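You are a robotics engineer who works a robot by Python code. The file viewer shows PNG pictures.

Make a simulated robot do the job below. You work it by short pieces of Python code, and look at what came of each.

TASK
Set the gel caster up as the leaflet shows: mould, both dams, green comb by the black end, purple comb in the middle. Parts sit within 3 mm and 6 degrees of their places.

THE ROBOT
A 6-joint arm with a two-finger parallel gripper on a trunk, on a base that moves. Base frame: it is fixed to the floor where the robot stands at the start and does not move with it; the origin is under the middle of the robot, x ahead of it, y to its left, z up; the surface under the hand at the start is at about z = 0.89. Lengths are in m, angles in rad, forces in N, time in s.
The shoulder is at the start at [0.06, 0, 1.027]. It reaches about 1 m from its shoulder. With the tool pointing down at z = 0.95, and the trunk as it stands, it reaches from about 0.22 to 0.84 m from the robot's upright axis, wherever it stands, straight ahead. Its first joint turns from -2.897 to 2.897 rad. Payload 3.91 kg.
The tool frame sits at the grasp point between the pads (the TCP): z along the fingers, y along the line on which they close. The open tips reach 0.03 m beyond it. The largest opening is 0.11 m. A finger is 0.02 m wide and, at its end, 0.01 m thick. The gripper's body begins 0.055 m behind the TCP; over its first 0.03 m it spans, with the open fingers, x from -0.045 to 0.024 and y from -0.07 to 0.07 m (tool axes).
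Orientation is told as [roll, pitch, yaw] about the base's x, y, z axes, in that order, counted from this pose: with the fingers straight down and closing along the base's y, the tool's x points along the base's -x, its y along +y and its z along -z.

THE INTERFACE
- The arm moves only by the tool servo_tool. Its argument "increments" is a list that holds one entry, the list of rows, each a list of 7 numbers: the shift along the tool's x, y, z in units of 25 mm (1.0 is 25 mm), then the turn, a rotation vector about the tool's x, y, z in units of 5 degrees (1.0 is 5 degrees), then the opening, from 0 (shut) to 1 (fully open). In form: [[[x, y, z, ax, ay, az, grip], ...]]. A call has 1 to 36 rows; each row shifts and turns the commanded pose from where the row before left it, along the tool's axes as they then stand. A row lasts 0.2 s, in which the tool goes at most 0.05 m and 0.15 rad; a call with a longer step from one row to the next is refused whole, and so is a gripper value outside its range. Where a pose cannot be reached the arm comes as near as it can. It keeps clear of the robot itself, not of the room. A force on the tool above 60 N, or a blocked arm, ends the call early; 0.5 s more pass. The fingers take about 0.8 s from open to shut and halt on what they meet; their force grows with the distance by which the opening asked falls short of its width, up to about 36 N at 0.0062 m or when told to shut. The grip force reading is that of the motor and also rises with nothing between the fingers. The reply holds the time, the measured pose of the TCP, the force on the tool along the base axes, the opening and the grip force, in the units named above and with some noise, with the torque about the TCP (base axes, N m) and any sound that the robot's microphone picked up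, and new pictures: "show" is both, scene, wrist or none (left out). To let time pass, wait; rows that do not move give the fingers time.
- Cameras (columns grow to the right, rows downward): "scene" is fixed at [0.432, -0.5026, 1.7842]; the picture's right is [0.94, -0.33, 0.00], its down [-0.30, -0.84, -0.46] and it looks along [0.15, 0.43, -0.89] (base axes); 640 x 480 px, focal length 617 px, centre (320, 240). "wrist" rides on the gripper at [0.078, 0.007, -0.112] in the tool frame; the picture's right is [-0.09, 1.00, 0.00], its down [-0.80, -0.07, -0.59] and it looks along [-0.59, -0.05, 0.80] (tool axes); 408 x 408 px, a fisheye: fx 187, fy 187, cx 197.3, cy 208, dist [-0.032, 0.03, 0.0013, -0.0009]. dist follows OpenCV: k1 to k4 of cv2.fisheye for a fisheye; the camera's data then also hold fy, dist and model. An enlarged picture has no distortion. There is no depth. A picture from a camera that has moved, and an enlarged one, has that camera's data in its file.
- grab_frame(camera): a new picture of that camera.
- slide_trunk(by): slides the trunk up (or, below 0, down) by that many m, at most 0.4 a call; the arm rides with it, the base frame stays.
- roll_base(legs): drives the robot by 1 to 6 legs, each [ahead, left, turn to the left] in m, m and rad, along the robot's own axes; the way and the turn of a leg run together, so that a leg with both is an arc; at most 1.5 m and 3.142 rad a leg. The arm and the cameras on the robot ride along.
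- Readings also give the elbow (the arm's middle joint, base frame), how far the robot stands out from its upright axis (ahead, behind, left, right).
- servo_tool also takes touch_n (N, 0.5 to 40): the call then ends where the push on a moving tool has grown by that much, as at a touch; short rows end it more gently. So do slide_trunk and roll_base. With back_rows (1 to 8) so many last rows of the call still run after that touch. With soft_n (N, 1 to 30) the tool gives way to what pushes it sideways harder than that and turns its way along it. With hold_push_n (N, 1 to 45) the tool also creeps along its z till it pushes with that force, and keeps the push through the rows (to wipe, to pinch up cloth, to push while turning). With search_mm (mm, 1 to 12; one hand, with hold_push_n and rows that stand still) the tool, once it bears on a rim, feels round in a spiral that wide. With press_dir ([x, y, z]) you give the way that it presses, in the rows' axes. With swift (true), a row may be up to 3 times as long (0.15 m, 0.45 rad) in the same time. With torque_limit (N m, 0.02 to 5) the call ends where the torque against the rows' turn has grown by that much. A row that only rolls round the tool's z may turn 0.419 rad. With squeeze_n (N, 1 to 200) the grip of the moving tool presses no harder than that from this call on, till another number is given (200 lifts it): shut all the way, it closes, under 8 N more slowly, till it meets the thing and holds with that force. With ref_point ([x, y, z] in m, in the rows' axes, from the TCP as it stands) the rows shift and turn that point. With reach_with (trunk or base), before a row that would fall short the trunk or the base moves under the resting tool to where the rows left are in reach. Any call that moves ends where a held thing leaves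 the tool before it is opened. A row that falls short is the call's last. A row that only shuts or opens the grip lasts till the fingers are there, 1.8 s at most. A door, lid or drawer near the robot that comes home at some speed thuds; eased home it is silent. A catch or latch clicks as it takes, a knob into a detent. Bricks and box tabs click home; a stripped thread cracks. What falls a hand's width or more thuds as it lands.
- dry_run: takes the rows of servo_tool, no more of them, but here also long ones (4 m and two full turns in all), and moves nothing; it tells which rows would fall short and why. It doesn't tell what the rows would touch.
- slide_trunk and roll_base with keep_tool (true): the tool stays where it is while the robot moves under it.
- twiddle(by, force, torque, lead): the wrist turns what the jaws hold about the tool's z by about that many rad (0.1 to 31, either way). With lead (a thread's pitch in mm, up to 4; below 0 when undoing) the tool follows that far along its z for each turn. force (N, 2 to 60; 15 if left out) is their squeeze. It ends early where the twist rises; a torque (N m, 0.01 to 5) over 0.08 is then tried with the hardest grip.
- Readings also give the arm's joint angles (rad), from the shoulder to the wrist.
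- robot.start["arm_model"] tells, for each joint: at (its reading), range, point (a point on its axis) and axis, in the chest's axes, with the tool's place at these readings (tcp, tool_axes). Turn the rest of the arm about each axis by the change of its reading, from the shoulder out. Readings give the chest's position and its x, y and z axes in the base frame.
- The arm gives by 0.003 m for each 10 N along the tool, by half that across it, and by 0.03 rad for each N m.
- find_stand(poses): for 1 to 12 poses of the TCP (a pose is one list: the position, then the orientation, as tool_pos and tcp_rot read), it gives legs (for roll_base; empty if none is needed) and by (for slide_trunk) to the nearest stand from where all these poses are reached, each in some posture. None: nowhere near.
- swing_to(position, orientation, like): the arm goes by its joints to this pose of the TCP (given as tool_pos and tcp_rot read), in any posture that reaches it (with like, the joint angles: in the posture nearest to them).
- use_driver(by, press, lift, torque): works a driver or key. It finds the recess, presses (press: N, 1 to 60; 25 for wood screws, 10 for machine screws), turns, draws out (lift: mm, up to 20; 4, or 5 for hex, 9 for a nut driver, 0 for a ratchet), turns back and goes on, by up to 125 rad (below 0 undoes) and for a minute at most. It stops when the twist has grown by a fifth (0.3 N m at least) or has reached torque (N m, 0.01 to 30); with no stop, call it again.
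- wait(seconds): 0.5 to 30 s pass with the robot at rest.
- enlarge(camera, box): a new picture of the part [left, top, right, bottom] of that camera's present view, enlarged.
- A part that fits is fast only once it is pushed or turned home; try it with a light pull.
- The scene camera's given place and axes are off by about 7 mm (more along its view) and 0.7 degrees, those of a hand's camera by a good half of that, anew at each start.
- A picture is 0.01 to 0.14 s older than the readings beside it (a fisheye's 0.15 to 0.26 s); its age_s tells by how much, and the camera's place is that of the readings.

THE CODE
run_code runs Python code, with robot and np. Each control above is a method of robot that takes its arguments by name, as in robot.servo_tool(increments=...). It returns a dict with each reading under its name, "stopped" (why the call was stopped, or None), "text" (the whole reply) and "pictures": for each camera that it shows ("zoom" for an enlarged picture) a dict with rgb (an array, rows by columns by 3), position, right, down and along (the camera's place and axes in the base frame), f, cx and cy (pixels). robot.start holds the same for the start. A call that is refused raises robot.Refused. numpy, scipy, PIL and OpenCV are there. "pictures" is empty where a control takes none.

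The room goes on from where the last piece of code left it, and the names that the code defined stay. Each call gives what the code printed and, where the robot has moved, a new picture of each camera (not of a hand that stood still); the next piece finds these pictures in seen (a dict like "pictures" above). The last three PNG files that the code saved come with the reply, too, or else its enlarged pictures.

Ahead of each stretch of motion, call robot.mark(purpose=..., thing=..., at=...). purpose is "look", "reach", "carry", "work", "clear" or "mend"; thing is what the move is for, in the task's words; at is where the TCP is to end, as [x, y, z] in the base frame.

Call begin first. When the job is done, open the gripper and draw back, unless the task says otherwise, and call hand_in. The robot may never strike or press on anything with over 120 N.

Request:
begin()

```text
The code runs in /workdir/runs/start0.
t: 0.0
tool_pos: [0.5048, 0.3217, 1.1964]
tcp_rot: [-0.001, -0.001, 0.003]
wrist_force: [0.6, 0.3, 0.0]
wrist_torque: [0.02, 0.03, -0.02]
grip_width: 0.1103
grasp_force: 0.1
joint angles: [-0.744, 0.546, 0.0, 0.935, 0.0, 1.658, 0.742]
elbow: [0.1935, 0.1248, 1.4208]
trunk travel left (down, up): [-0.442, 0.098]
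robot x, y, heading: [-0.0013, 0.0009, -0.002]
stands out: [0.556, 0.28, 0.418, 0.28]
chest position: [0.0011, 0.0007, 1.0261]
chest axes: [[1.0, 0.0, -0.0008], [0.0, 1.0, -0.0011], [0.0008, 0.0011, 1.0]]
at 0 s; pictures: scene, wrist
```

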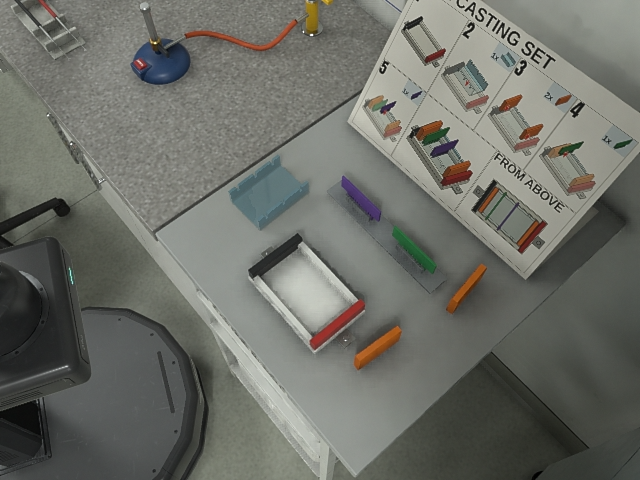

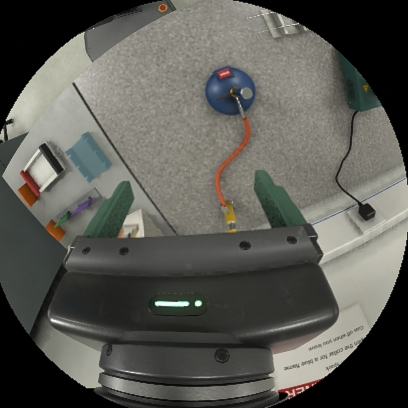

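```python
from PIL import Image
import cv2
print(robot.start.keys())
print(robot.start['arm_model'])
for k,v in robot.start['pictures'].items():
    print(k,{a:b for a,b in v.items() if a!='rgb'})
Z={}
def enl(name,cam,box):
    r=robot.enlarge(camera=cam,box=box)
    p=r['pictures']['zoom']; Z[name]=p
    Image.fromarray(p['rgb']).save(name+'.png')
    print(name,p['rgb'].shape,{a:b for a,b in p.items() if a!='rgb'})
    return p
enl('leaf1','scene',[340,0,560,165])
enl('leaf2','scene',[450,60,640,220])
enl('leaf3','scene',[440,150,590,280])
```

```text
dict_keys(['stopped', 'text', 't', 'tool_pos', 'tcp_rot', 'wrist_force', 'wrist_torque', 'grip_width', 'grasp_force', 'joint angles', 'elbow', 'trunk travel left (down, up)', 'robot x, y, heading', 'stands out', 'chest position', 'chest axes', 'pictures', 'arm_model'])
{'at': [-0.74368, 0.54611, 0.0, 0.93619, 0.00017, 1.65859, 0.74142], 'range': [[-2.86234, 2.86234], [-1.46608, 2.05949], [0.0, 0.0], [0.03491, 2.6529], [-2.86234, 2.86234], [-2.00713, 2.00713], [-3.00197, 3.00197]], 'point': [[0.0593, -0.001, -0.1798], [0.0591, -0.0012, 0.0002], [0.1083, 0.0441, 0.1105], [0.1917, 0.1207, 0.3938], [0.2795, 0.2014, 0.3544], [0.503, 0.3185, 0.3764], [0.5031, 0.3186, 0.3064]], 'axis': [[0.0008, 0.0011, -1.0], [-0.677, 0.736, 0.0003], [0.0, 0.0, 0.0], [-0.677, 0.736, 0.0003], [0.733, 0.6742, 0.0898], [-0.677, 0.736, 0.0004], [0.0014, 0.0018, -1.0]], 'slides': [False, False, False, False, False, False, False], 'tcp': [0.5033, 0.3189, 0.1714], 'tool_axes': [[-1.0, -0.0022, -0.0014], [-0.0022, 1.0, 0.0018], [0.0014, 0.0018, -1.0]]}
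scene {'position': array([ 0.432 , -0.5026,  1.7842]), 'right': array([ 0.9424, -0.3345,  0.    ]), 'down': array([-0.2972, -0.8371, -0.4593]), 'along': array([ 0.1536,  0.4328, -0.8883]), 'f': 616.9, 'cx': 320.0, 'cy': 240.0, 'age_s': 0.063}
wrist {'position': array([0.4285, 0.3284, 1.3086]), 'right': array([ 0.0851,  0.9964, -0.0016]), 'down': array([ 0.8011, -0.0675,  0.5947]), 'along': array([ 0.5925, -0.0519, -0.804 ]), 'f': 187.0, 'cx': 197.3, 'cy': 208.0, 'fy': 187.0, 'dist': array([-0.032 ,  0.03  ,  0.0013, -0.0009]), 'model': 'fisheye', 'age_s': 0.223}
leaf1 (480, 640, 3) {'position': array([ 0.432 , -0.5026,  1.7842]), 'right': array([ 0.9424, -0.3345,  0.    ]), 'down': array([-0.2972, -0.8371, -0.4593]), 'along': array([ 0.1536,  0.4328, -0.8883]), 'f': 1794.5, 'cx': -58.2, 'cy': 698.2, 'age_s': 0.063}
leaf2 (480, 640, 3) {'position': array([ 0.432 , -0.5026,  1.7842]), 'right': array([ 0.9424, -0.3345,  0.    ]), 'down': array([-0.2972, -0.8371, -0.4593]), 'along': array([ 0.1536,  0.4328, -0.8883]), 'f': 1850.6, 'cx': -320.0, 'cy': 540.0, 'age_s': 0.063}
leaf3 (480, 640, 3) {'position': array([ 0.432 , -0.5026,  1.7842]), 'right': array([ 0.9424, -0.3345,  0.    ]), 'down': array([-0.2972, -0.8371, -0.4593]), 'along': array([ 0.1536,  0.4328, -0.8883]), 'f': 2277.7, 'cx': -400.0, 'cy': 332.3, 'age_s': 0.063}
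at 0 s; pictures: leaf1.png, leaf2.png, leaf3.png
```

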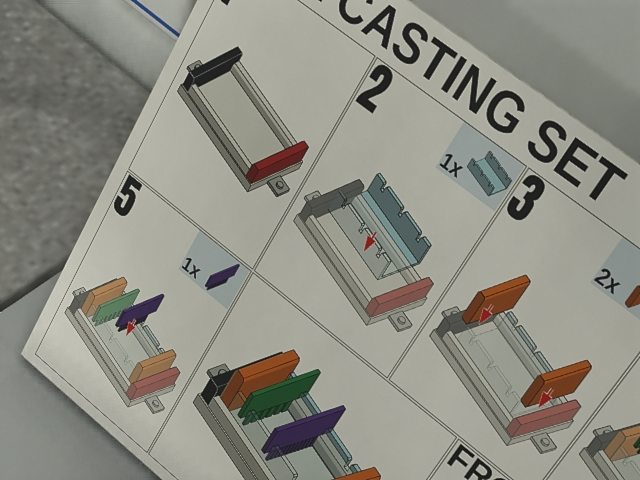

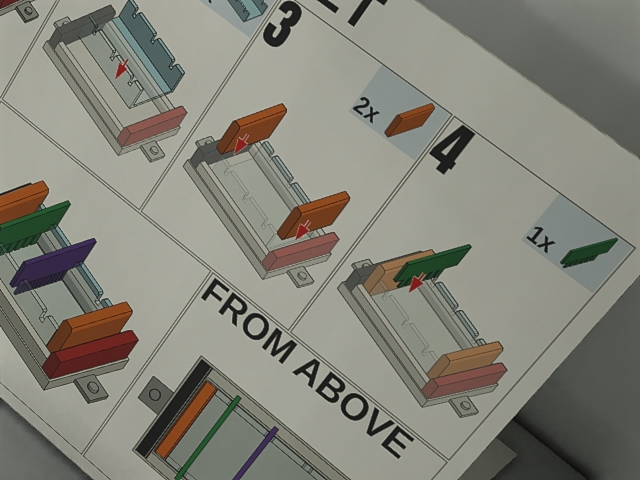

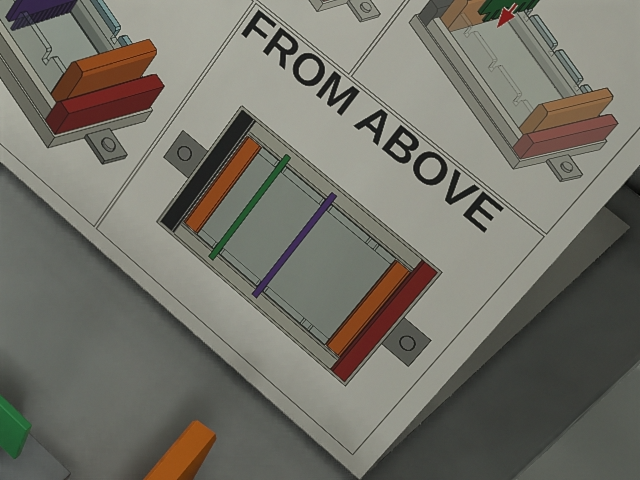

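```python
enl('caster','scene',[230,225,390,365])
enl('mould','scene',[215,150,322,235])
enl('combs','scene',[315,165,475,305])
```

```text
caster (480, 640, 3) {'position': array([ 0.432 , -0.5026,  1.7842]), 'right': array([ 0.9424, -0.3345,  0.    ]), 'down': array([-0.2972, -0.8371, -0.4593]), 'along': array([ 0.1536,  0.4328, -0.8883]), 'f': 2115.0, 'cx': 354.3, 'cy': 51.4, 'age_s': 0.063}
mould (480, 640, 3) {'position': array([ 0.432 , -0.5026,  1.7842]), 'right': array([ 0.9424, -0.3345,  0.    ]), 'down': array([-0.2972, -0.8371, -0.4593]), 'along': array([ 0.1536,  0.4328, -0.8883]), 'f': 3483.5, 'cx': 610.8, 'cy': 508.2, 'age_s': 0.063}
combs (480, 640, 3) {'position': array([ 0.432 , -0.5026,  1.7842]), 'right': array([ 0.9424, -0.3345,  0.    ]), 'down': array([-0.2972, -0.8371, -0.4593]), 'along': array([ 0.1536,  0.4328, -0.8883]), 'f': 2115.0, 'cx': 62.9, 'cy': 257.1, 'age_s': 0.063}
at 0 s; pictures: caster.png, mould.png, combs.png
```

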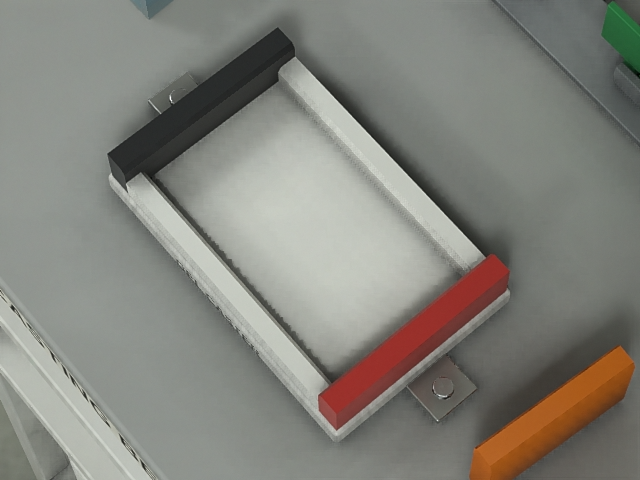

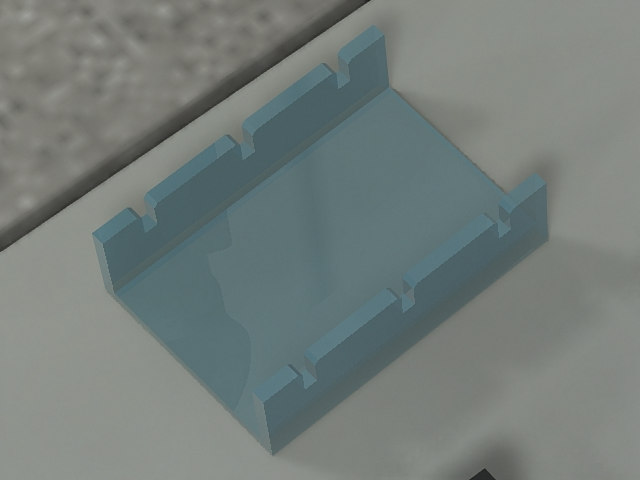

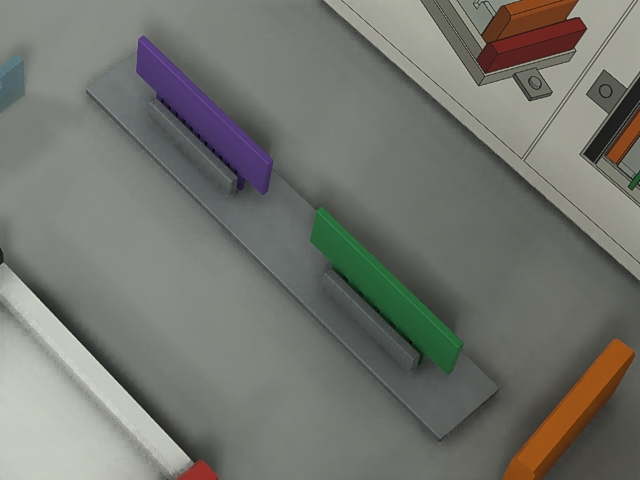

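```python
enl('dam1','scene',[325,305,432,385])
enl('dam2','scene',[410,245,517,325])
enl('leaf4','scene',[390,115,497,195])
```

```text
dam1 (480, 640, 3) {'position': array([ 0.432 , -0.5026,  1.7842]), 'right': array([ 0.9424, -0.3345,  0.    ]), 'down': array([-0.2972, -0.8371, -0.4593]), 'along': array([ 0.1536,  0.4328, -0.8883]), 'f': 3689.7, 'cx': -29.9, 'cy': -388.0, 'age_s': 0.063}
dam2 (480, 640, 3) {'position': array([ 0.432 , -0.5026,  1.7842]), 'right': array([ 0.9424, -0.3345,  0.    ]), 'down': array([-0.2972, -0.8371, -0.4593]), 'along': array([ 0.1536,  0.4328, -0.8883]), 'f': 3689.7, 'cx': -538.3, 'cy': -29.2, 'age_s': 0.063}
leaf4 (480, 640, 3) {'position': array([ 0.432 , -0.5026,  1.7842]), 'right': array([ 0.9424, -0.3345,  0.    ]), 'down': array([-0.2972, -0.8371, -0.4593]), 'along': array([ 0.1536,  0.4328, -0.8883]), 'f': 3689.7, 'cx': -418.7, 'cy': 748.4, 'age_s': 0.063}
at 0 s; pictures: dam1.png, dam2.png, leaf4.png
```

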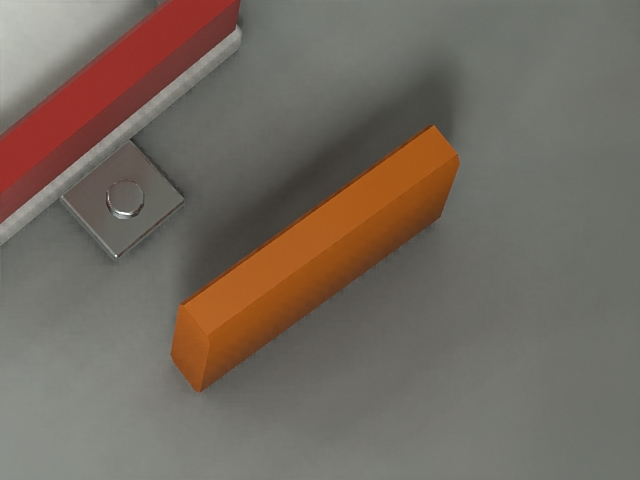

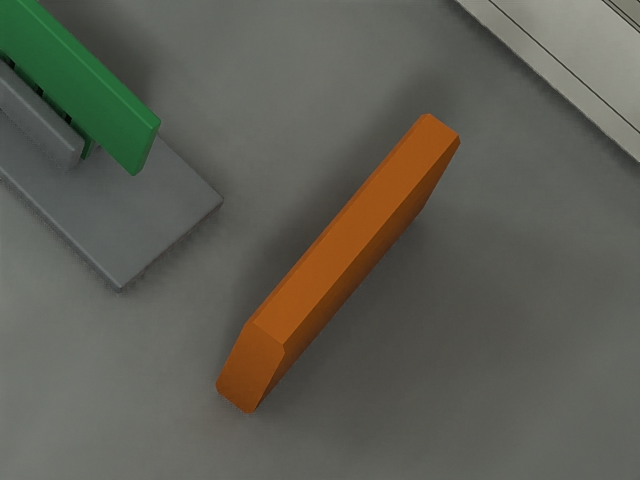

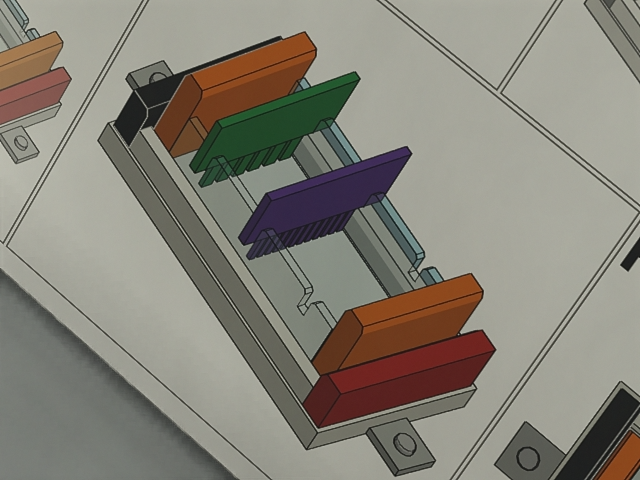

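```python
enl('w0a','wrist',[10,125,120,215])
enl('w0b','wrist',[10,175,120,255])
enl('dam2b','scene',[440,255,500,320])
```

```text
w0a (408, 408, 3) {'position': array([0.4285, 0.3284, 1.3086]), 'right': array([ 0.0851,  0.9964, -0.0016]), 'down': array([ 0.8011, -0.0675,  0.5947]), 'along': array([ 0.5925, -0.0519, -0.804 ]), 'f': 310.8, 'cx': 544.9, 'cy': 315.6, 'age_s': 0.223}
w0b (408, 408, 3) {'position': array([0.4285, 0.3284, 1.3086]), 'right': array([ 0.0851,  0.9964, -0.0016]), 'down': array([ 0.8011, -0.0675,  0.5947]), 'along': array([ 0.5925, -0.0519, -0.804 ]), 'f': 345.1, 'cx': 560.0, 'cy': 182.0, 'age_s': 0.223}
dam2b (480, 640, 3) {'position': array([ 0.432 , -0.5026,  1.7842]), 'right': array([ 0.9424, -0.3345,  0.    ]), 'down': array([-0.2972, -0.8371, -0.4593]), 'along': array([ 0.1536,  0.4328, -0.8883]), 'f': 4555.3, 'cx': -787.7, 'cy': -110.8, 'age_s': 0.063}
at 0 s; pictures: w0a.png, w0b.png, dam2b.png
```

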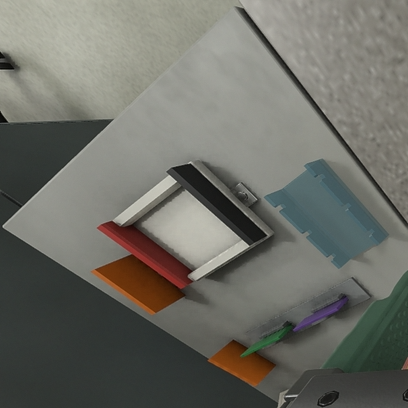

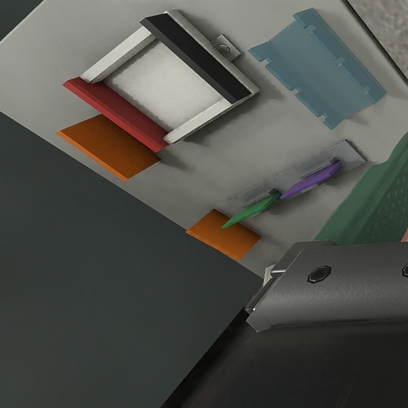

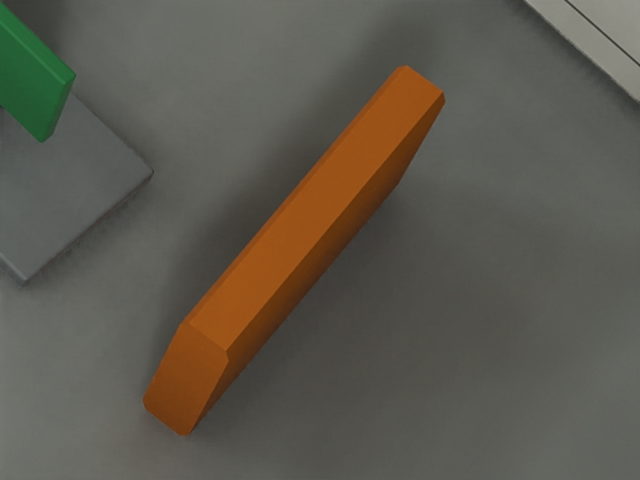

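```python
np.set_printoptions(precision=4,suppress=True,linewidth=150)
def ray(p,u,v):
    if p.get('model')=='fisheye':
        K=np.array([[p['f'],0,p['cx']],[0,p['fy'],p['cy']],[0,0,1]])
        x,y=cv2.fisheye.undistortPoints(np.array([[[u,v]]],float),K,np.array(p['dist']))[0,0]
    else:
        x=(u-p['cx'])/p['f'];y=(v-p['cy'])/p['f']
    d=x*np.array(p['right'])+y*np.array(p['down'])+np.array(p['along'])
    return np.array(p['position']),d/np.linalg.norm(d)
def onz(p,u,v,z):
    o,d=ray(p,u,v);return o+d*(z-o[2])/d[2]
def tri(obs):
    A=np.zeros((3,3));b=np.zeros(3);R=[]
    for p,u,v in obs:
        o,d=ray(p,u,v);M=np.eye(3)-np.outer(d,d);A+=M;b+=M@o;R.append((o,M))
    X=np.linalg.solve(A,b)
    return X,np.array([np.linalg.norm(M@(X-o)) for o,M in R])
def proj(p,X):
    X=np.atleast_2d(X)-np.array(p['position'])
    c=np.stack([X@np.array(p['right']),X@np.array(p['down']),X@np.array(p['along'])],1)
    if p.get('model')=='fisheye':
        r=np.hypot(c[:,0],c[:,1]);th=np.arctan2(r,c[:,2]);k=p['dist']
        td=th*(1+k[0]*th**2+k[1]*th**4+k[2]*th**6+k[3]*th**8)
        return np.stack([p['cx']+p['f']*td*c[:,0]/r,p['cy']+p['fy']*td*c[:,1]/r],1)
    return np.stack([p['cx']+p['f']*c[:,0]/c[:,2],p['cy']+p['f']*c[:,1]/c[:,2]],1)
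S0=robot.start['pictures']['scene']
print('table corner near',tri([(S0,355,474),(Z['w0a'],3,227)]))
print('table corner far',tri([(S0,156,233),(Z['w0a'],238,7)]))
print('bolt black',tri([(Z['caster'],178,96),(Z['w0a'],243,196)]))
print('rack corner',tri([(Z['combs'],86,91),(Z['w0a'],352,278)]))
print('mould base corner',tri([(Z['mould'],272,455),(Z['w0a'],279,191)]))
print('mould top corner',tri([(Z['mould'],262,402),(Z['w0a'],264,198)]))
print('mould top corner2',tri([(Z['mould'],546,183),(Z['w0a'],339,268)]))
print('red top',tri([(Z['caster'],334,413),(Z['w0a'],97,227)]))
print('black top',tri([(Z['caster'],108,154),(Z['w0a'],173,167)]))
print('dam1 top',tri([(Z['dam1'],208,335),(Z['w0a'],93,271)]))
```

```text
table corner near (array([ 0.5154, -0.4218,  0.8969]), array([0.0046, 0.0046]))
table corner far (array([0.3395, 0.036 , 0.8882]), array([0.0024, 0.0024]))
bolt black (array([ 0.5041, -0.0656,  0.8996]), array([0.0043, 0.0043]))
rack corner (array([0.6323, 0.0156, 0.8951]), array([0.005, 0.005]))
mould base corner (array([ 0.5032, -0.0198,  0.8953]), array([0.0041, 0.0041]))
mould top corner (array([ 0.5035, -0.0182,  0.9243]), array([0.0044, 0.0044]))
mould top corner2 (array([0.6028, 0.0258, 0.9228]), array([0.0039, 0.0039]))
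red top (array([ 0.5187, -0.2434,  0.9302]), array([0.0039, 0.0039]))
black top (array([ 0.463 , -0.0967,  0.9274]), array([0.0033, 0.0033]))
dam1 top (array([ 0.5708, -0.2888,  0.9409]), array([0.0042, 0.0042]))
at 0 s; pictures: none, as the robot has not moved
```

```python
T=0.89
def height(p,base,top):
    B=onz(p,*base,T);o,d=ray(p,*top)
    t=((B-o)[:2]@d[:2])/(d[:2]@d[:2]);X=o+t*d
    return B,X[2]-T,np.linalg.norm((X-B)[:2])
m=Z['mould']
for b,t in [((272,455),(262,402)),((549,238),(546,183)),((110,291),(93,235)),((390,88),(384,33))]:
    print(height(m,b,t))
P=[onz(m,*q,T+0.03) for q in [(262,402),(546,183),(376,25),(93,235),(254,393),(101,242)]]
print(np.array(P));print([np.linalg.norm(P[i]-P[(i+1)%4]) for i in range(4)], np.linalg.norm(P[4]-P[0]))
c=Z['caster']
print('caster')
for q,h in [((108,154),.034),((279,28),.034),((294,43),.034),((123,169),.034),((318,396),.034),((493,254),.034),((509,270),.034),((334,413),.034),((338,442),0),((510,300),0),((157,176),.008),((279,82),.008),((127,183),.02),((142,173),.02),((279,70),.02),((294,58),.02)]:
    print(q,onz(c,*q,T+h))
print('dam1');d=Z['dam1']
print(height(d,(200,393),(208,335)),height(d,(441,216),(459,156)))
for q in [(184,304),(207,334),(458,155),(434,125)]: print(onz(d,*q,T+.045))
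print('dam2');d=Z['dam2b']
print(height(d,(186,437),(227,349)))
for q in [(188,320),(227,349),(444,93),(407,65)]: print(onz(d,*q,T+.045))
print('combs');d=Z['combs']
for q in [(139,40),(144,36),(273,160),(268,164),(318,211),(323,207),(463,343),(458,348)]: print(onz(d,*q,T+.045))
enl('cA','scene',[240,228,320,288])
enl('cB','scene',[295,290,385,358])
enl('cC','scene',[325,168,405,228])
```

```text
(array([ 0.4995, -0.0175,  0.89  ]), np.float64(0.031774278387438404), np.float64(8.601472487654322e-05))
(array([0.5997, 0.0256, 0.89  ]), np.float64(0.030560669951062103), np.float64(0.0003967648259619092))
(array([0.4701, 0.0519, 0.89  ]), np.float64(0.031993015118182866), np.float64(0.0008666480133445034))
(array([0.5713, 0.0932, 0.89  ]), np.float64(0.02922929022993781), np.float64(0.00015774660246848136))
[[ 0.4995 -0.0165  0.92  ]
 [ 0.5995  0.0261  0.92  ]
 [ 0.5696  0.0963  0.92  ]
 [ 0.4693  0.0532  0.92  ]
 [ 0.4982 -0.0129  0.92  ]
 [ 0.4709  0.0502  0.92  ]]
[np.float64(0.10861285254389791), np.float64(0.07633111356322315), np.float64(0.10912904380378784), np.float64(0.07595487793045154)] 0.003788277117483354
caster
(108, 154) [ 0.4598 -0.0953  0.924 ]
(279, 28) [ 0.5521 -0.0605  0.924 ]
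(294, 43) [ 0.5561 -0.0701  0.924 ]
(123, 169) [ 0.464  -0.1046  0.924 ]
(318, 396) [ 0.5115 -0.2327  0.924 ]
(493, 254) [ 0.6045 -0.1975  0.924 ]
(509, 270) [ 0.6083 -0.2068  0.924 ]
(334, 413) [ 0.5154 -0.242   0.924 ]
(338, 442) [ 0.516  -0.2446  0.89  ]
(510, 300) [ 0.6104 -0.2086  0.89  ]
(157, 176) [ 0.4786 -0.1011  0.898 ]
(279, 82) [ 0.5466 -0.0742  0.898 ]
(127, 183) [ 0.4643 -0.1053  0.91  ]
(142, 173) [ 0.4721 -0.1029  0.91  ]
(279, 70) [ 0.547  -0.0741  0.91  ]
(294, 58) [ 0.5556 -0.0706  0.91  ]
dam1
(array([ 0.5676, -0.2896,  0.89  ]), np.float64(0.04935270925061941), np.float64(0.0008726534151462749)) (array([ 0.641 , -0.2677,  0.89  ]), np.float64(0.04508266969276542), np.float64(0.0008172136803509761))
[ 0.5649 -0.2791  0.935 ]
[ 0.5674 -0.2877  0.935 ]
[ 0.6403 -0.2668  0.935 ]
[ 0.6378 -0.2579  0.935 ]
dam2
(array([ 0.7346, -0.2556,  0.89  ]), np.float64(0.04811769717178227), np.float64(0.0010872400997993669))
[ 0.7303 -0.2456  0.935 ]
[ 0.735  -0.2538  0.935 ]
[ 0.8012 -0.2177  0.935 ]
[ 0.7969 -0.2095  0.935 ]
combs
[0.6521 0.0089 0.935 ]
[0.6551 0.0103 0.935 ]
[ 0.6874 -0.0737  0.935 ]
[ 0.6845 -0.0749  0.935 ]
[ 0.6967 -0.1055  0.935 ]
[ 0.6996 -0.1043  0.935 ]
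[ 0.7314 -0.1884  0.935 ]
[ 0.7283 -0.1899  0.935 ]
cA (480, 640, 3) {'position': array([ 0.432 , -0.5026,  1.7842]), 'right': array([ 0.9424, -0.3345,  0.    ]), 'down': array([-0.2972, -0.8371, -0.4593]), 'along': array([ 0.1536,  0.4328, -0.8883]), 'f': 4934.9, 'cx': 640.0, 'cy': 96.0, 'age_s': 0.063}
cB (480, 640, 3) {'position': array([ 0.432 , -0.5026,  1.7842]), 'right': array([ 0.9424, -0.3345,  0.    ]), 'down': array([-0.2972, -0.8371, -0.4593]), 'along': array([ 0.1536,  0.4328, -0.8883]), 'f': 4354.4, 'cx': 178.8, 'cy': -352.9, 'age_s': 0.063}
cC (480, 640, 3) {'position': array([ 0.432 , -0.5026,  1.7842]), 'right': array([ 0.9424, -0.3345,  0.    ]), 'down': array([-0.2972, -0.8371, -0.4593]), 'along': array([ 0.1536,  0.4328, -0.8883]), 'f': 4934.9, 'cx': -40.0, 'cy': 576.0, 'age_s': 0.063}
at 0 s; pictures: cA.png, cB.png, cC.png
```

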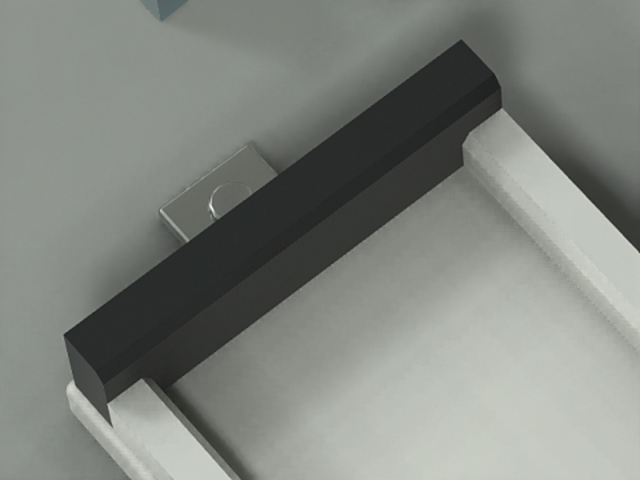

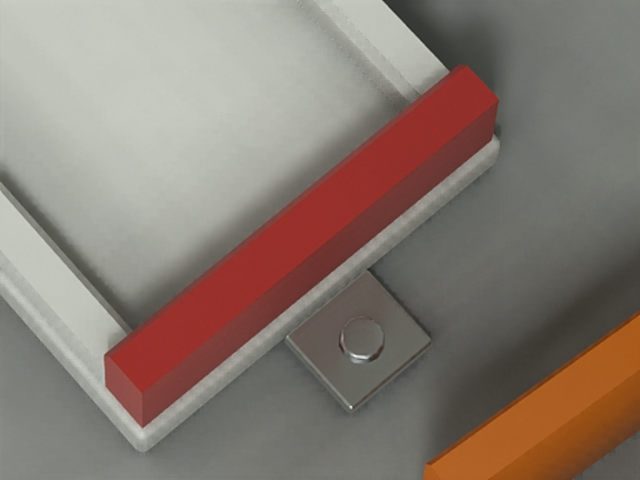

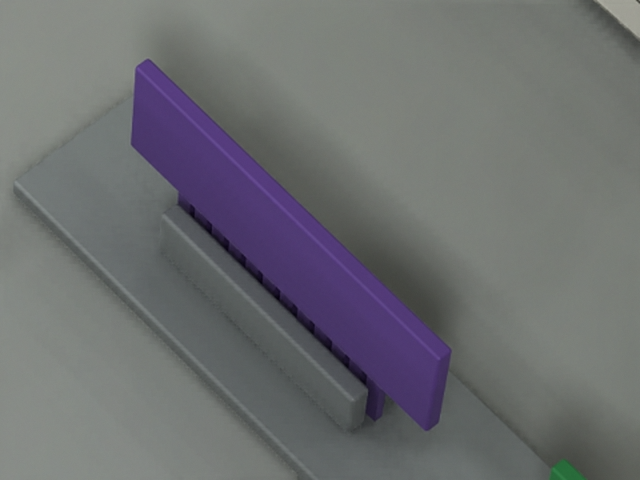

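```python
from scipy.spatial.transform import Rotation as Rot, Slerp
R0=np.diag([-1.,1,-1])
def Rof(rpy): return Rot.from_euler('xyz',rpy).as_matrix()@R0
def Ryaw(deg): return Rof([0,0,np.radians(deg)])
last=robot.start
def pose(r=None):
    r=r or last
    return np.array(r['tool_pos']),Rof(r['tcp_rot'])
def rows_from(p0,Ra,seq):
    rows=[];p=np.array(p0,float);R=Ra
    for q,Q,g in seq:
        d=R.T@(np.array(q)-p)/0.025
        a=np.degrees(Rot.from_matrix(R.T@Q).as_rotvec())/5
        rows.append([float(x) for x in (*d,*a,g)]);p=np.array(q);R=Q
    return rows
def ease(n):
    t=np.arange(1,n+1)/n
    return 0.35*t+0.65*(3*t*t-2*t**3)
def bez(P,s):
    P=[np.array(x,float) for x in P]
    while len(P)>1: P=[(1-s)*a+s*b for a,b in zip(P[:-1],P[1:])]
    return P[0]
def path(p0,Ra,pts,Rb,g0,g1,step=0.03,astep=0.11,rwin=(0,1),gwin=(0,1),nmin=2):
    ss=np.linspace(0,1,200);C=np.array([bez([p0]+list(pts),s) for s in ss])
    L=np.r_[0,np.cumsum(np.linalg.norm(np.diff(C,axis=0),axis=1))]
    ang=np.linalg.norm(Rot.from_matrix(Ra.T@Rb).as_rotvec())
    n=int(max(nmin,np.ceil(1.33*L[-1]/step),np.ceil(1.33*ang/astep/(rwin[1]-rwin[0]))))
    sl=Slerp([0,1],Rot.from_matrix([Ra,Rb]));seq=[]
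    for s in ease(n):
        q=np.array([np.interp(s*L[-1],L,C[:,i]) for i in range(3)]) if L[-1]>1e-9 else C[-1]
        w=np.clip((s-rwin[0])/(rwin[1]-rwin[0]),0,1);gw=np.clip((s-gwin[0])/(gwin[1]-gwin[0]),0,1)
        seq.append((q,sl(w).as_matrix(),g0+(g1-g0)*gw))
    return seq
p0,Ra=pose()
seq=path(p0,Ra,[(0.53,0.06,1.17),(0.535,0.04,1.07)],Ryaw(23),1,1,step=0.04)
rows=rows_from(p0,Ra,seq)
print(len(rows),robot.dry_run(increments=[rows])['text'])
test=[((0.535,0.04,0.94),23),((0.535,-0.15,0.95),-69),((0.60,-0.27,0.95),16),((0.765,-0.23,0.95),28),((0.715,-0.147,0.95),-69),((0.52,-0.12,0.96),21),((0.67,-0.03,0.95),-69)]
print(robot.dry_run(increments=[rows_from(p0,Ra,[(a,Ryaw(b),1) for a,b in test])])['text'])
print(onz(S0,348,122,T),onz(S0,527,277,T))
enl('f0','wrist',[70,140,330,300])
```

```text
11 every row is in reach
every row is in reach
[0.7149 0.1428 0.89  ] [ 0.8733 -0.2386  0.89  ]
f0 (408, 408, 3) {'position': array([0.4285, 0.3284, 1.3086]), 'right': array([ 0.0851,  0.9964, -0.0016]), 'down': array([ 0.8011, -0.0675,  0.5947]), 'along': array([ 0.5925, -0.0519, -0.804 ]), 'f': 216.0, 'cx': 197.6, 'cy': 182.1, 'age_s': 0.223}
at 0 s; pictures: scene, wrist, f0.png
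```

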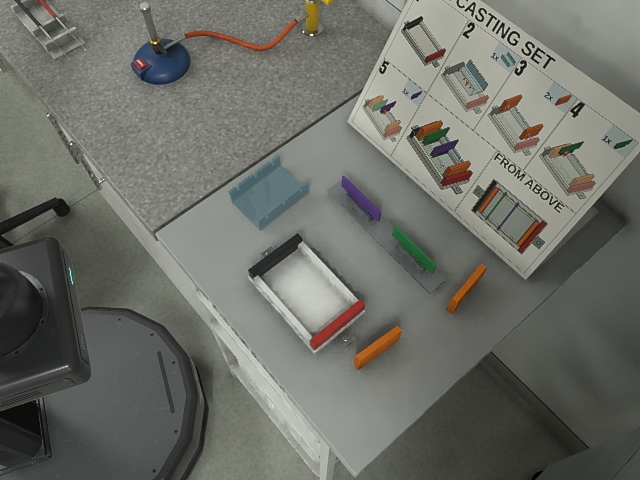

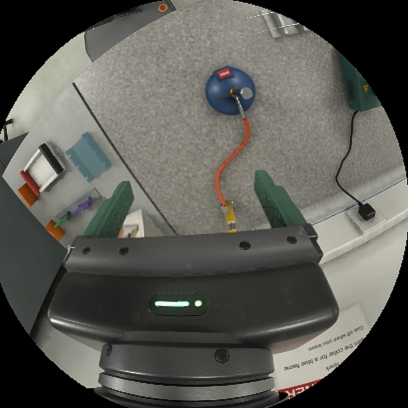

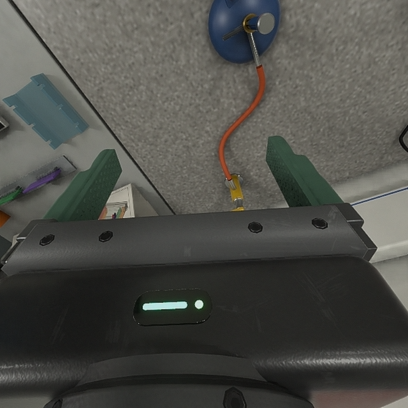

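```python
def enl(name,cam,box,save=True):
    r=robot.enlarge(camera=cam,box=[int(b) for b in box])
    p=r['pictures']['zoom']; Z[name]=p
    p['tcp']=np.array(r.get('tool_pos',last['tool_pos']));p['rot']=np.array(r.get('tcp_rot',last['tcp_rot']));p['cam']=cam
    if save: Image.fromarray(p['rgb']).save(name+'.png')
    return p
enl('cD','scene',[375,220,455,280],False)
def run(seq,start=None,**kw):
    global last,cmd
    p0,Ra=start if start is not None else cmd
    r=robot.servo_tool(increments=[rows_from(p0,Ra,seq)],**kw)
    last=r;cmd=(np.array(seq[-1][0]),seq[-1][1])
    print(r['text'])
    p,R=pose();print('err mm',(p-cmd[0])*1000,'deg',np.degrees(Rot.from_matrix(R@cmd[1].T).as_rotvec()))
    return r
cmd=pose()
robot.mark(purpose='reach',thing='mould',at=[0.535,0.04,0.94])
run(path(*cmd,[(0.53,0.06,1.17),(0.535,0.04,1.05)],Ryaw(23),1,1,step=0.04))
```

```text
t: 3.6
tool_pos: [0.5352, 0.0379, 1.0513]
tcp_rot: [0.002, -0.001, 0.4]
wrist_force: [-0.4, -0.2, 0.3]
wrist_torque: [-0.02, 0.0, 0.01]
grip_width: 0.1103
grasp_force: 0.1
joint angles: [-0.216, 0.475, 0.0, 1.461, 0.002, 1.204, -0.183]
elbow: [0.2101, 0.0338, 1.4304]
joints allow a turn about the tool's z of: [3.142, -2.793]
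trunk travel left (down, up): [-0.442, 0.098]
robot x, y, heading: [-0.0013, 0.0009, -0.002]
stands out: [0.582, 0.28, 0.28, 0.28]
chest position: [0.0008, -0.0001, 1.0262]
chest axes: [[1.0, 0.0, -0.001], [0.0, 1.0, -0.0002], [0.001, 0.0002, 1.0]]
err mm [ 0.2 -2.1  1.3] deg [ 0.1279 -0.0081 -0.0816]
at 4 s; pictures: scene, wrist, 021_zoom.png
```

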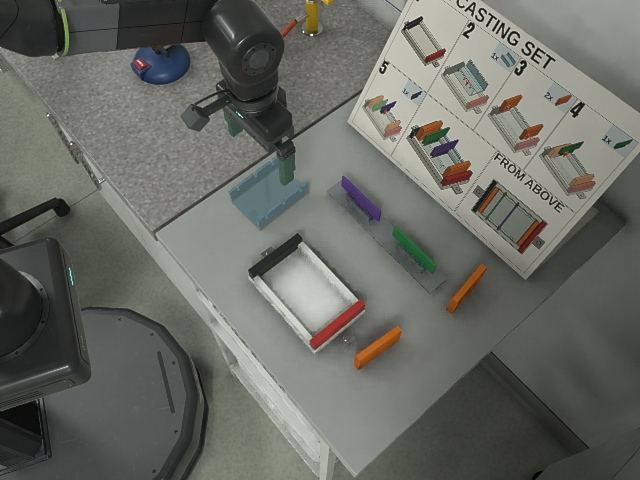

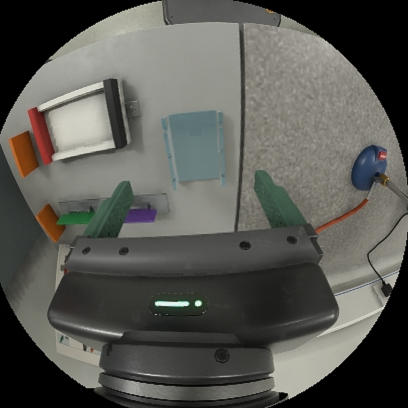

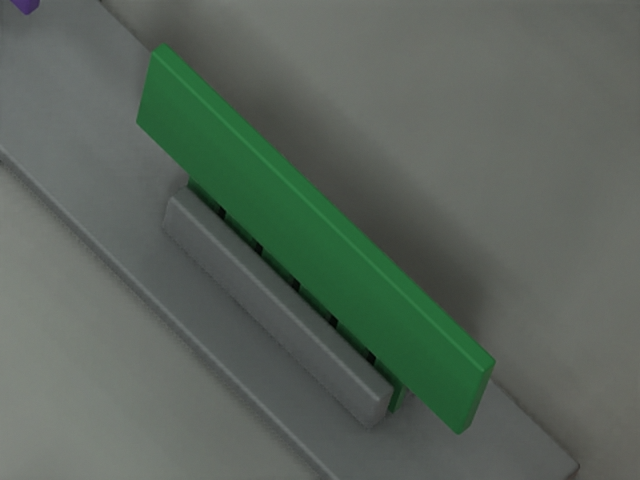

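```python
enl('w1m','wrist',[150,102,242,194])
enl('w1c','wrist',[20,60,148,178])
enl('s1g','scene',[205,95,325,190])
r=robot.grab_frame(camera='wrist');print(r.keys(),r['text'])
for k in ['w1m','w1c']: print({a:b for a,b in Z[k].items() if a!='rgb'})
```

```text
dict_keys(['stopped', 'text', 'taken', 'pictures']) taken
{'position': array([0.4601, 0.0156, 1.1626]), 'right': array([-0.3056,  0.9522,  0.0012]), 'down': array([0.7653, 0.2449, 0.5952]), 'along': array([ 0.5664,  0.1828, -0.8035]), 'f': 698.2, 'cx': 209.7, 'cy': 460.2, 'age_s': 0.223, 'tcp': array([0.5352, 0.0379, 1.0513]), 'rot': array([ 0.002, -0.001,  0.4  ]), 'cam': 'wrist'}
{'position': array([0.4601, 0.0156, 1.1626]), 'right': array([-0.3056,  0.9522,  0.0012]), 'down': array([0.7653, 0.2449, 0.5952]), 'along': array([ 0.5664,  0.1828, -0.8035]), 'f': 206.2, 'cx': 442.1, 'cy': 442.1, 'age_s': 0.223, 'tcp': array([0.5352, 0.0379, 1.0513]), 'rot': array([ 0.002, -0.001,  0.4  ]), 'cam': 'wrist'}
at 4 s; pictures: w1m.png, w1c.png, s1g.png
```

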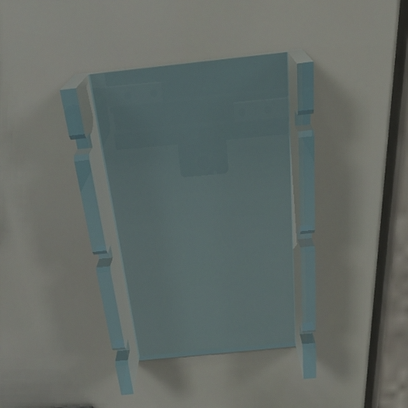

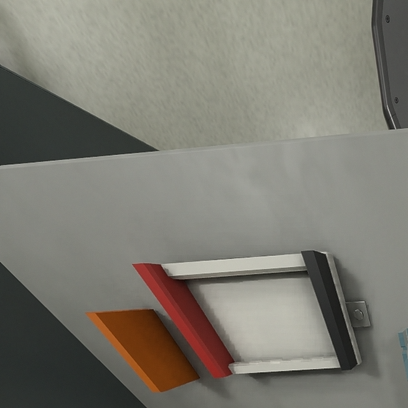

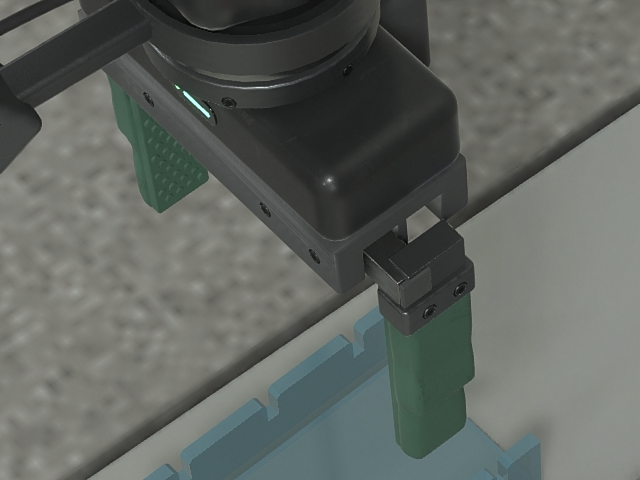

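```python
def show(name,out=None,s=2,pts=None,segs=None):
    p=Z[name];im=cv2.resize(p['rgb'],None,fx=s,fy=s,interpolation=cv2.INTER_CUBIC)
    im=np.clip(255*(im/255.)**0.75,0,255).astype(np.uint8)
    if segs is not None:
        for a,b in segs:
            q=proj(p,np.array([a,b]))*s-0.5
            cv2.line(im,tuple(int(x*16) for x in q[0]),tuple(int(x*16) for x in q[1]),(255,255,0),1,cv2.LINE_AA,4)
    if pts is not None:
        for q in proj(p,np.array(pts))*s-0.5: cv2.circle(im,tuple(int(x*16) for x in q),40,(255,0,255),1,cv2.LINE_AA,4)
    Image.fromarray(im).save((out or name)+'.png')
enl('w1cb','wrist',[75,75,155,155],False)
enl('w1cr','wrist',[8,102,84,178],False)
enl('w1fl','wrist',[90,160,158,228],False)
enl('w1fr','wrist',[235,155,303,223],False)
for k in ['w1m','w1cb','w1cr']: show(k)
```

```text
at 4 s; pictures: w1m.png, w1cb.png, w1cr.png
```

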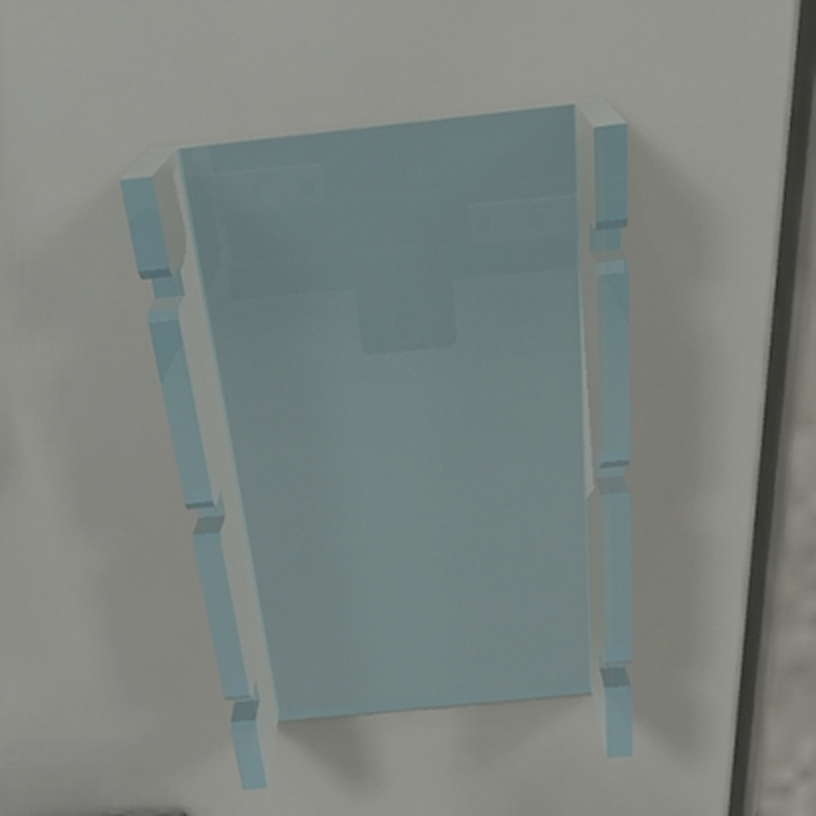

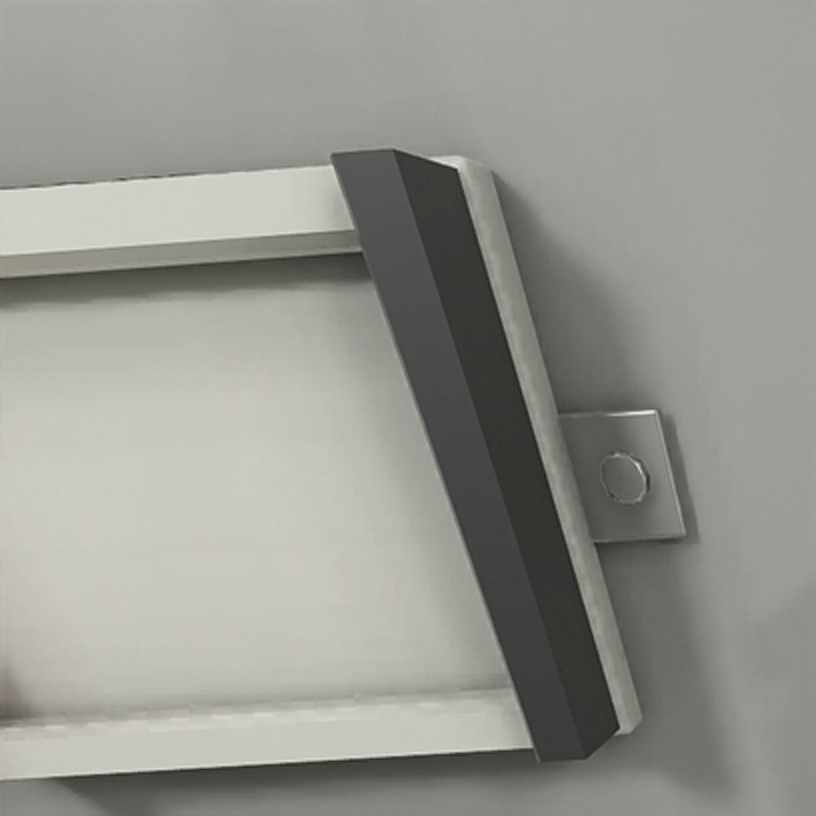

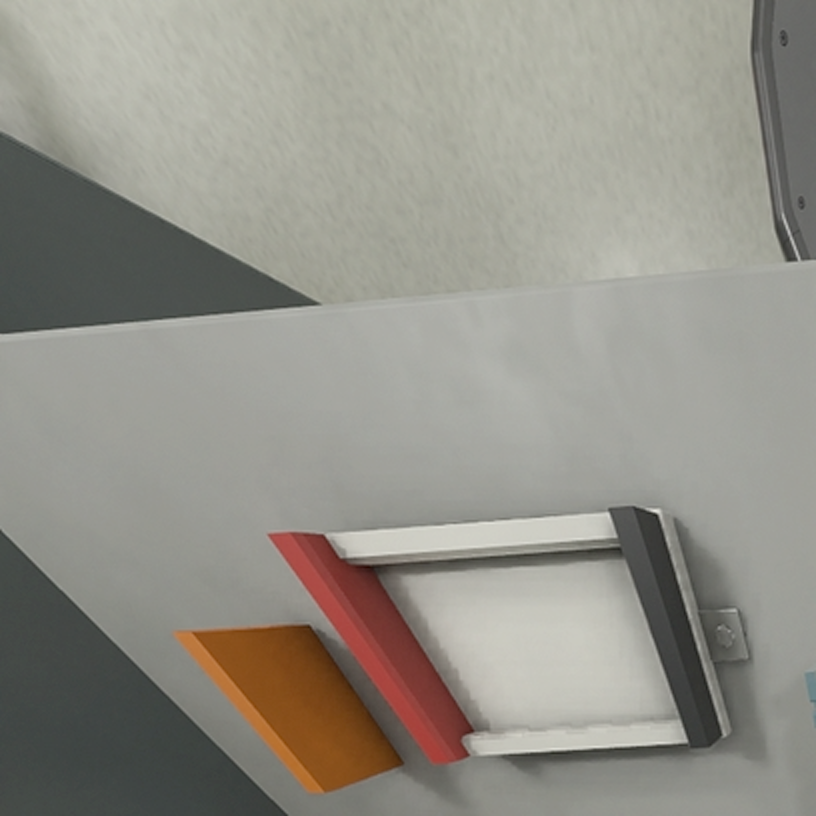

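```python
p,R=pose()
tips=[p+R@np.array([x,y,0.03]) for x in(-.01,.01) for y in(-.065,-.055,.055,.065)]
enl('s1f','scene',[215,115,315,190],False)
show('w1fl',pts=tips);show('w1fr',pts=tips);show('s1f',pts=tips)
```

```text
at 4 s; pictures: w1fl.png, w1fr.png, s1f.png
```

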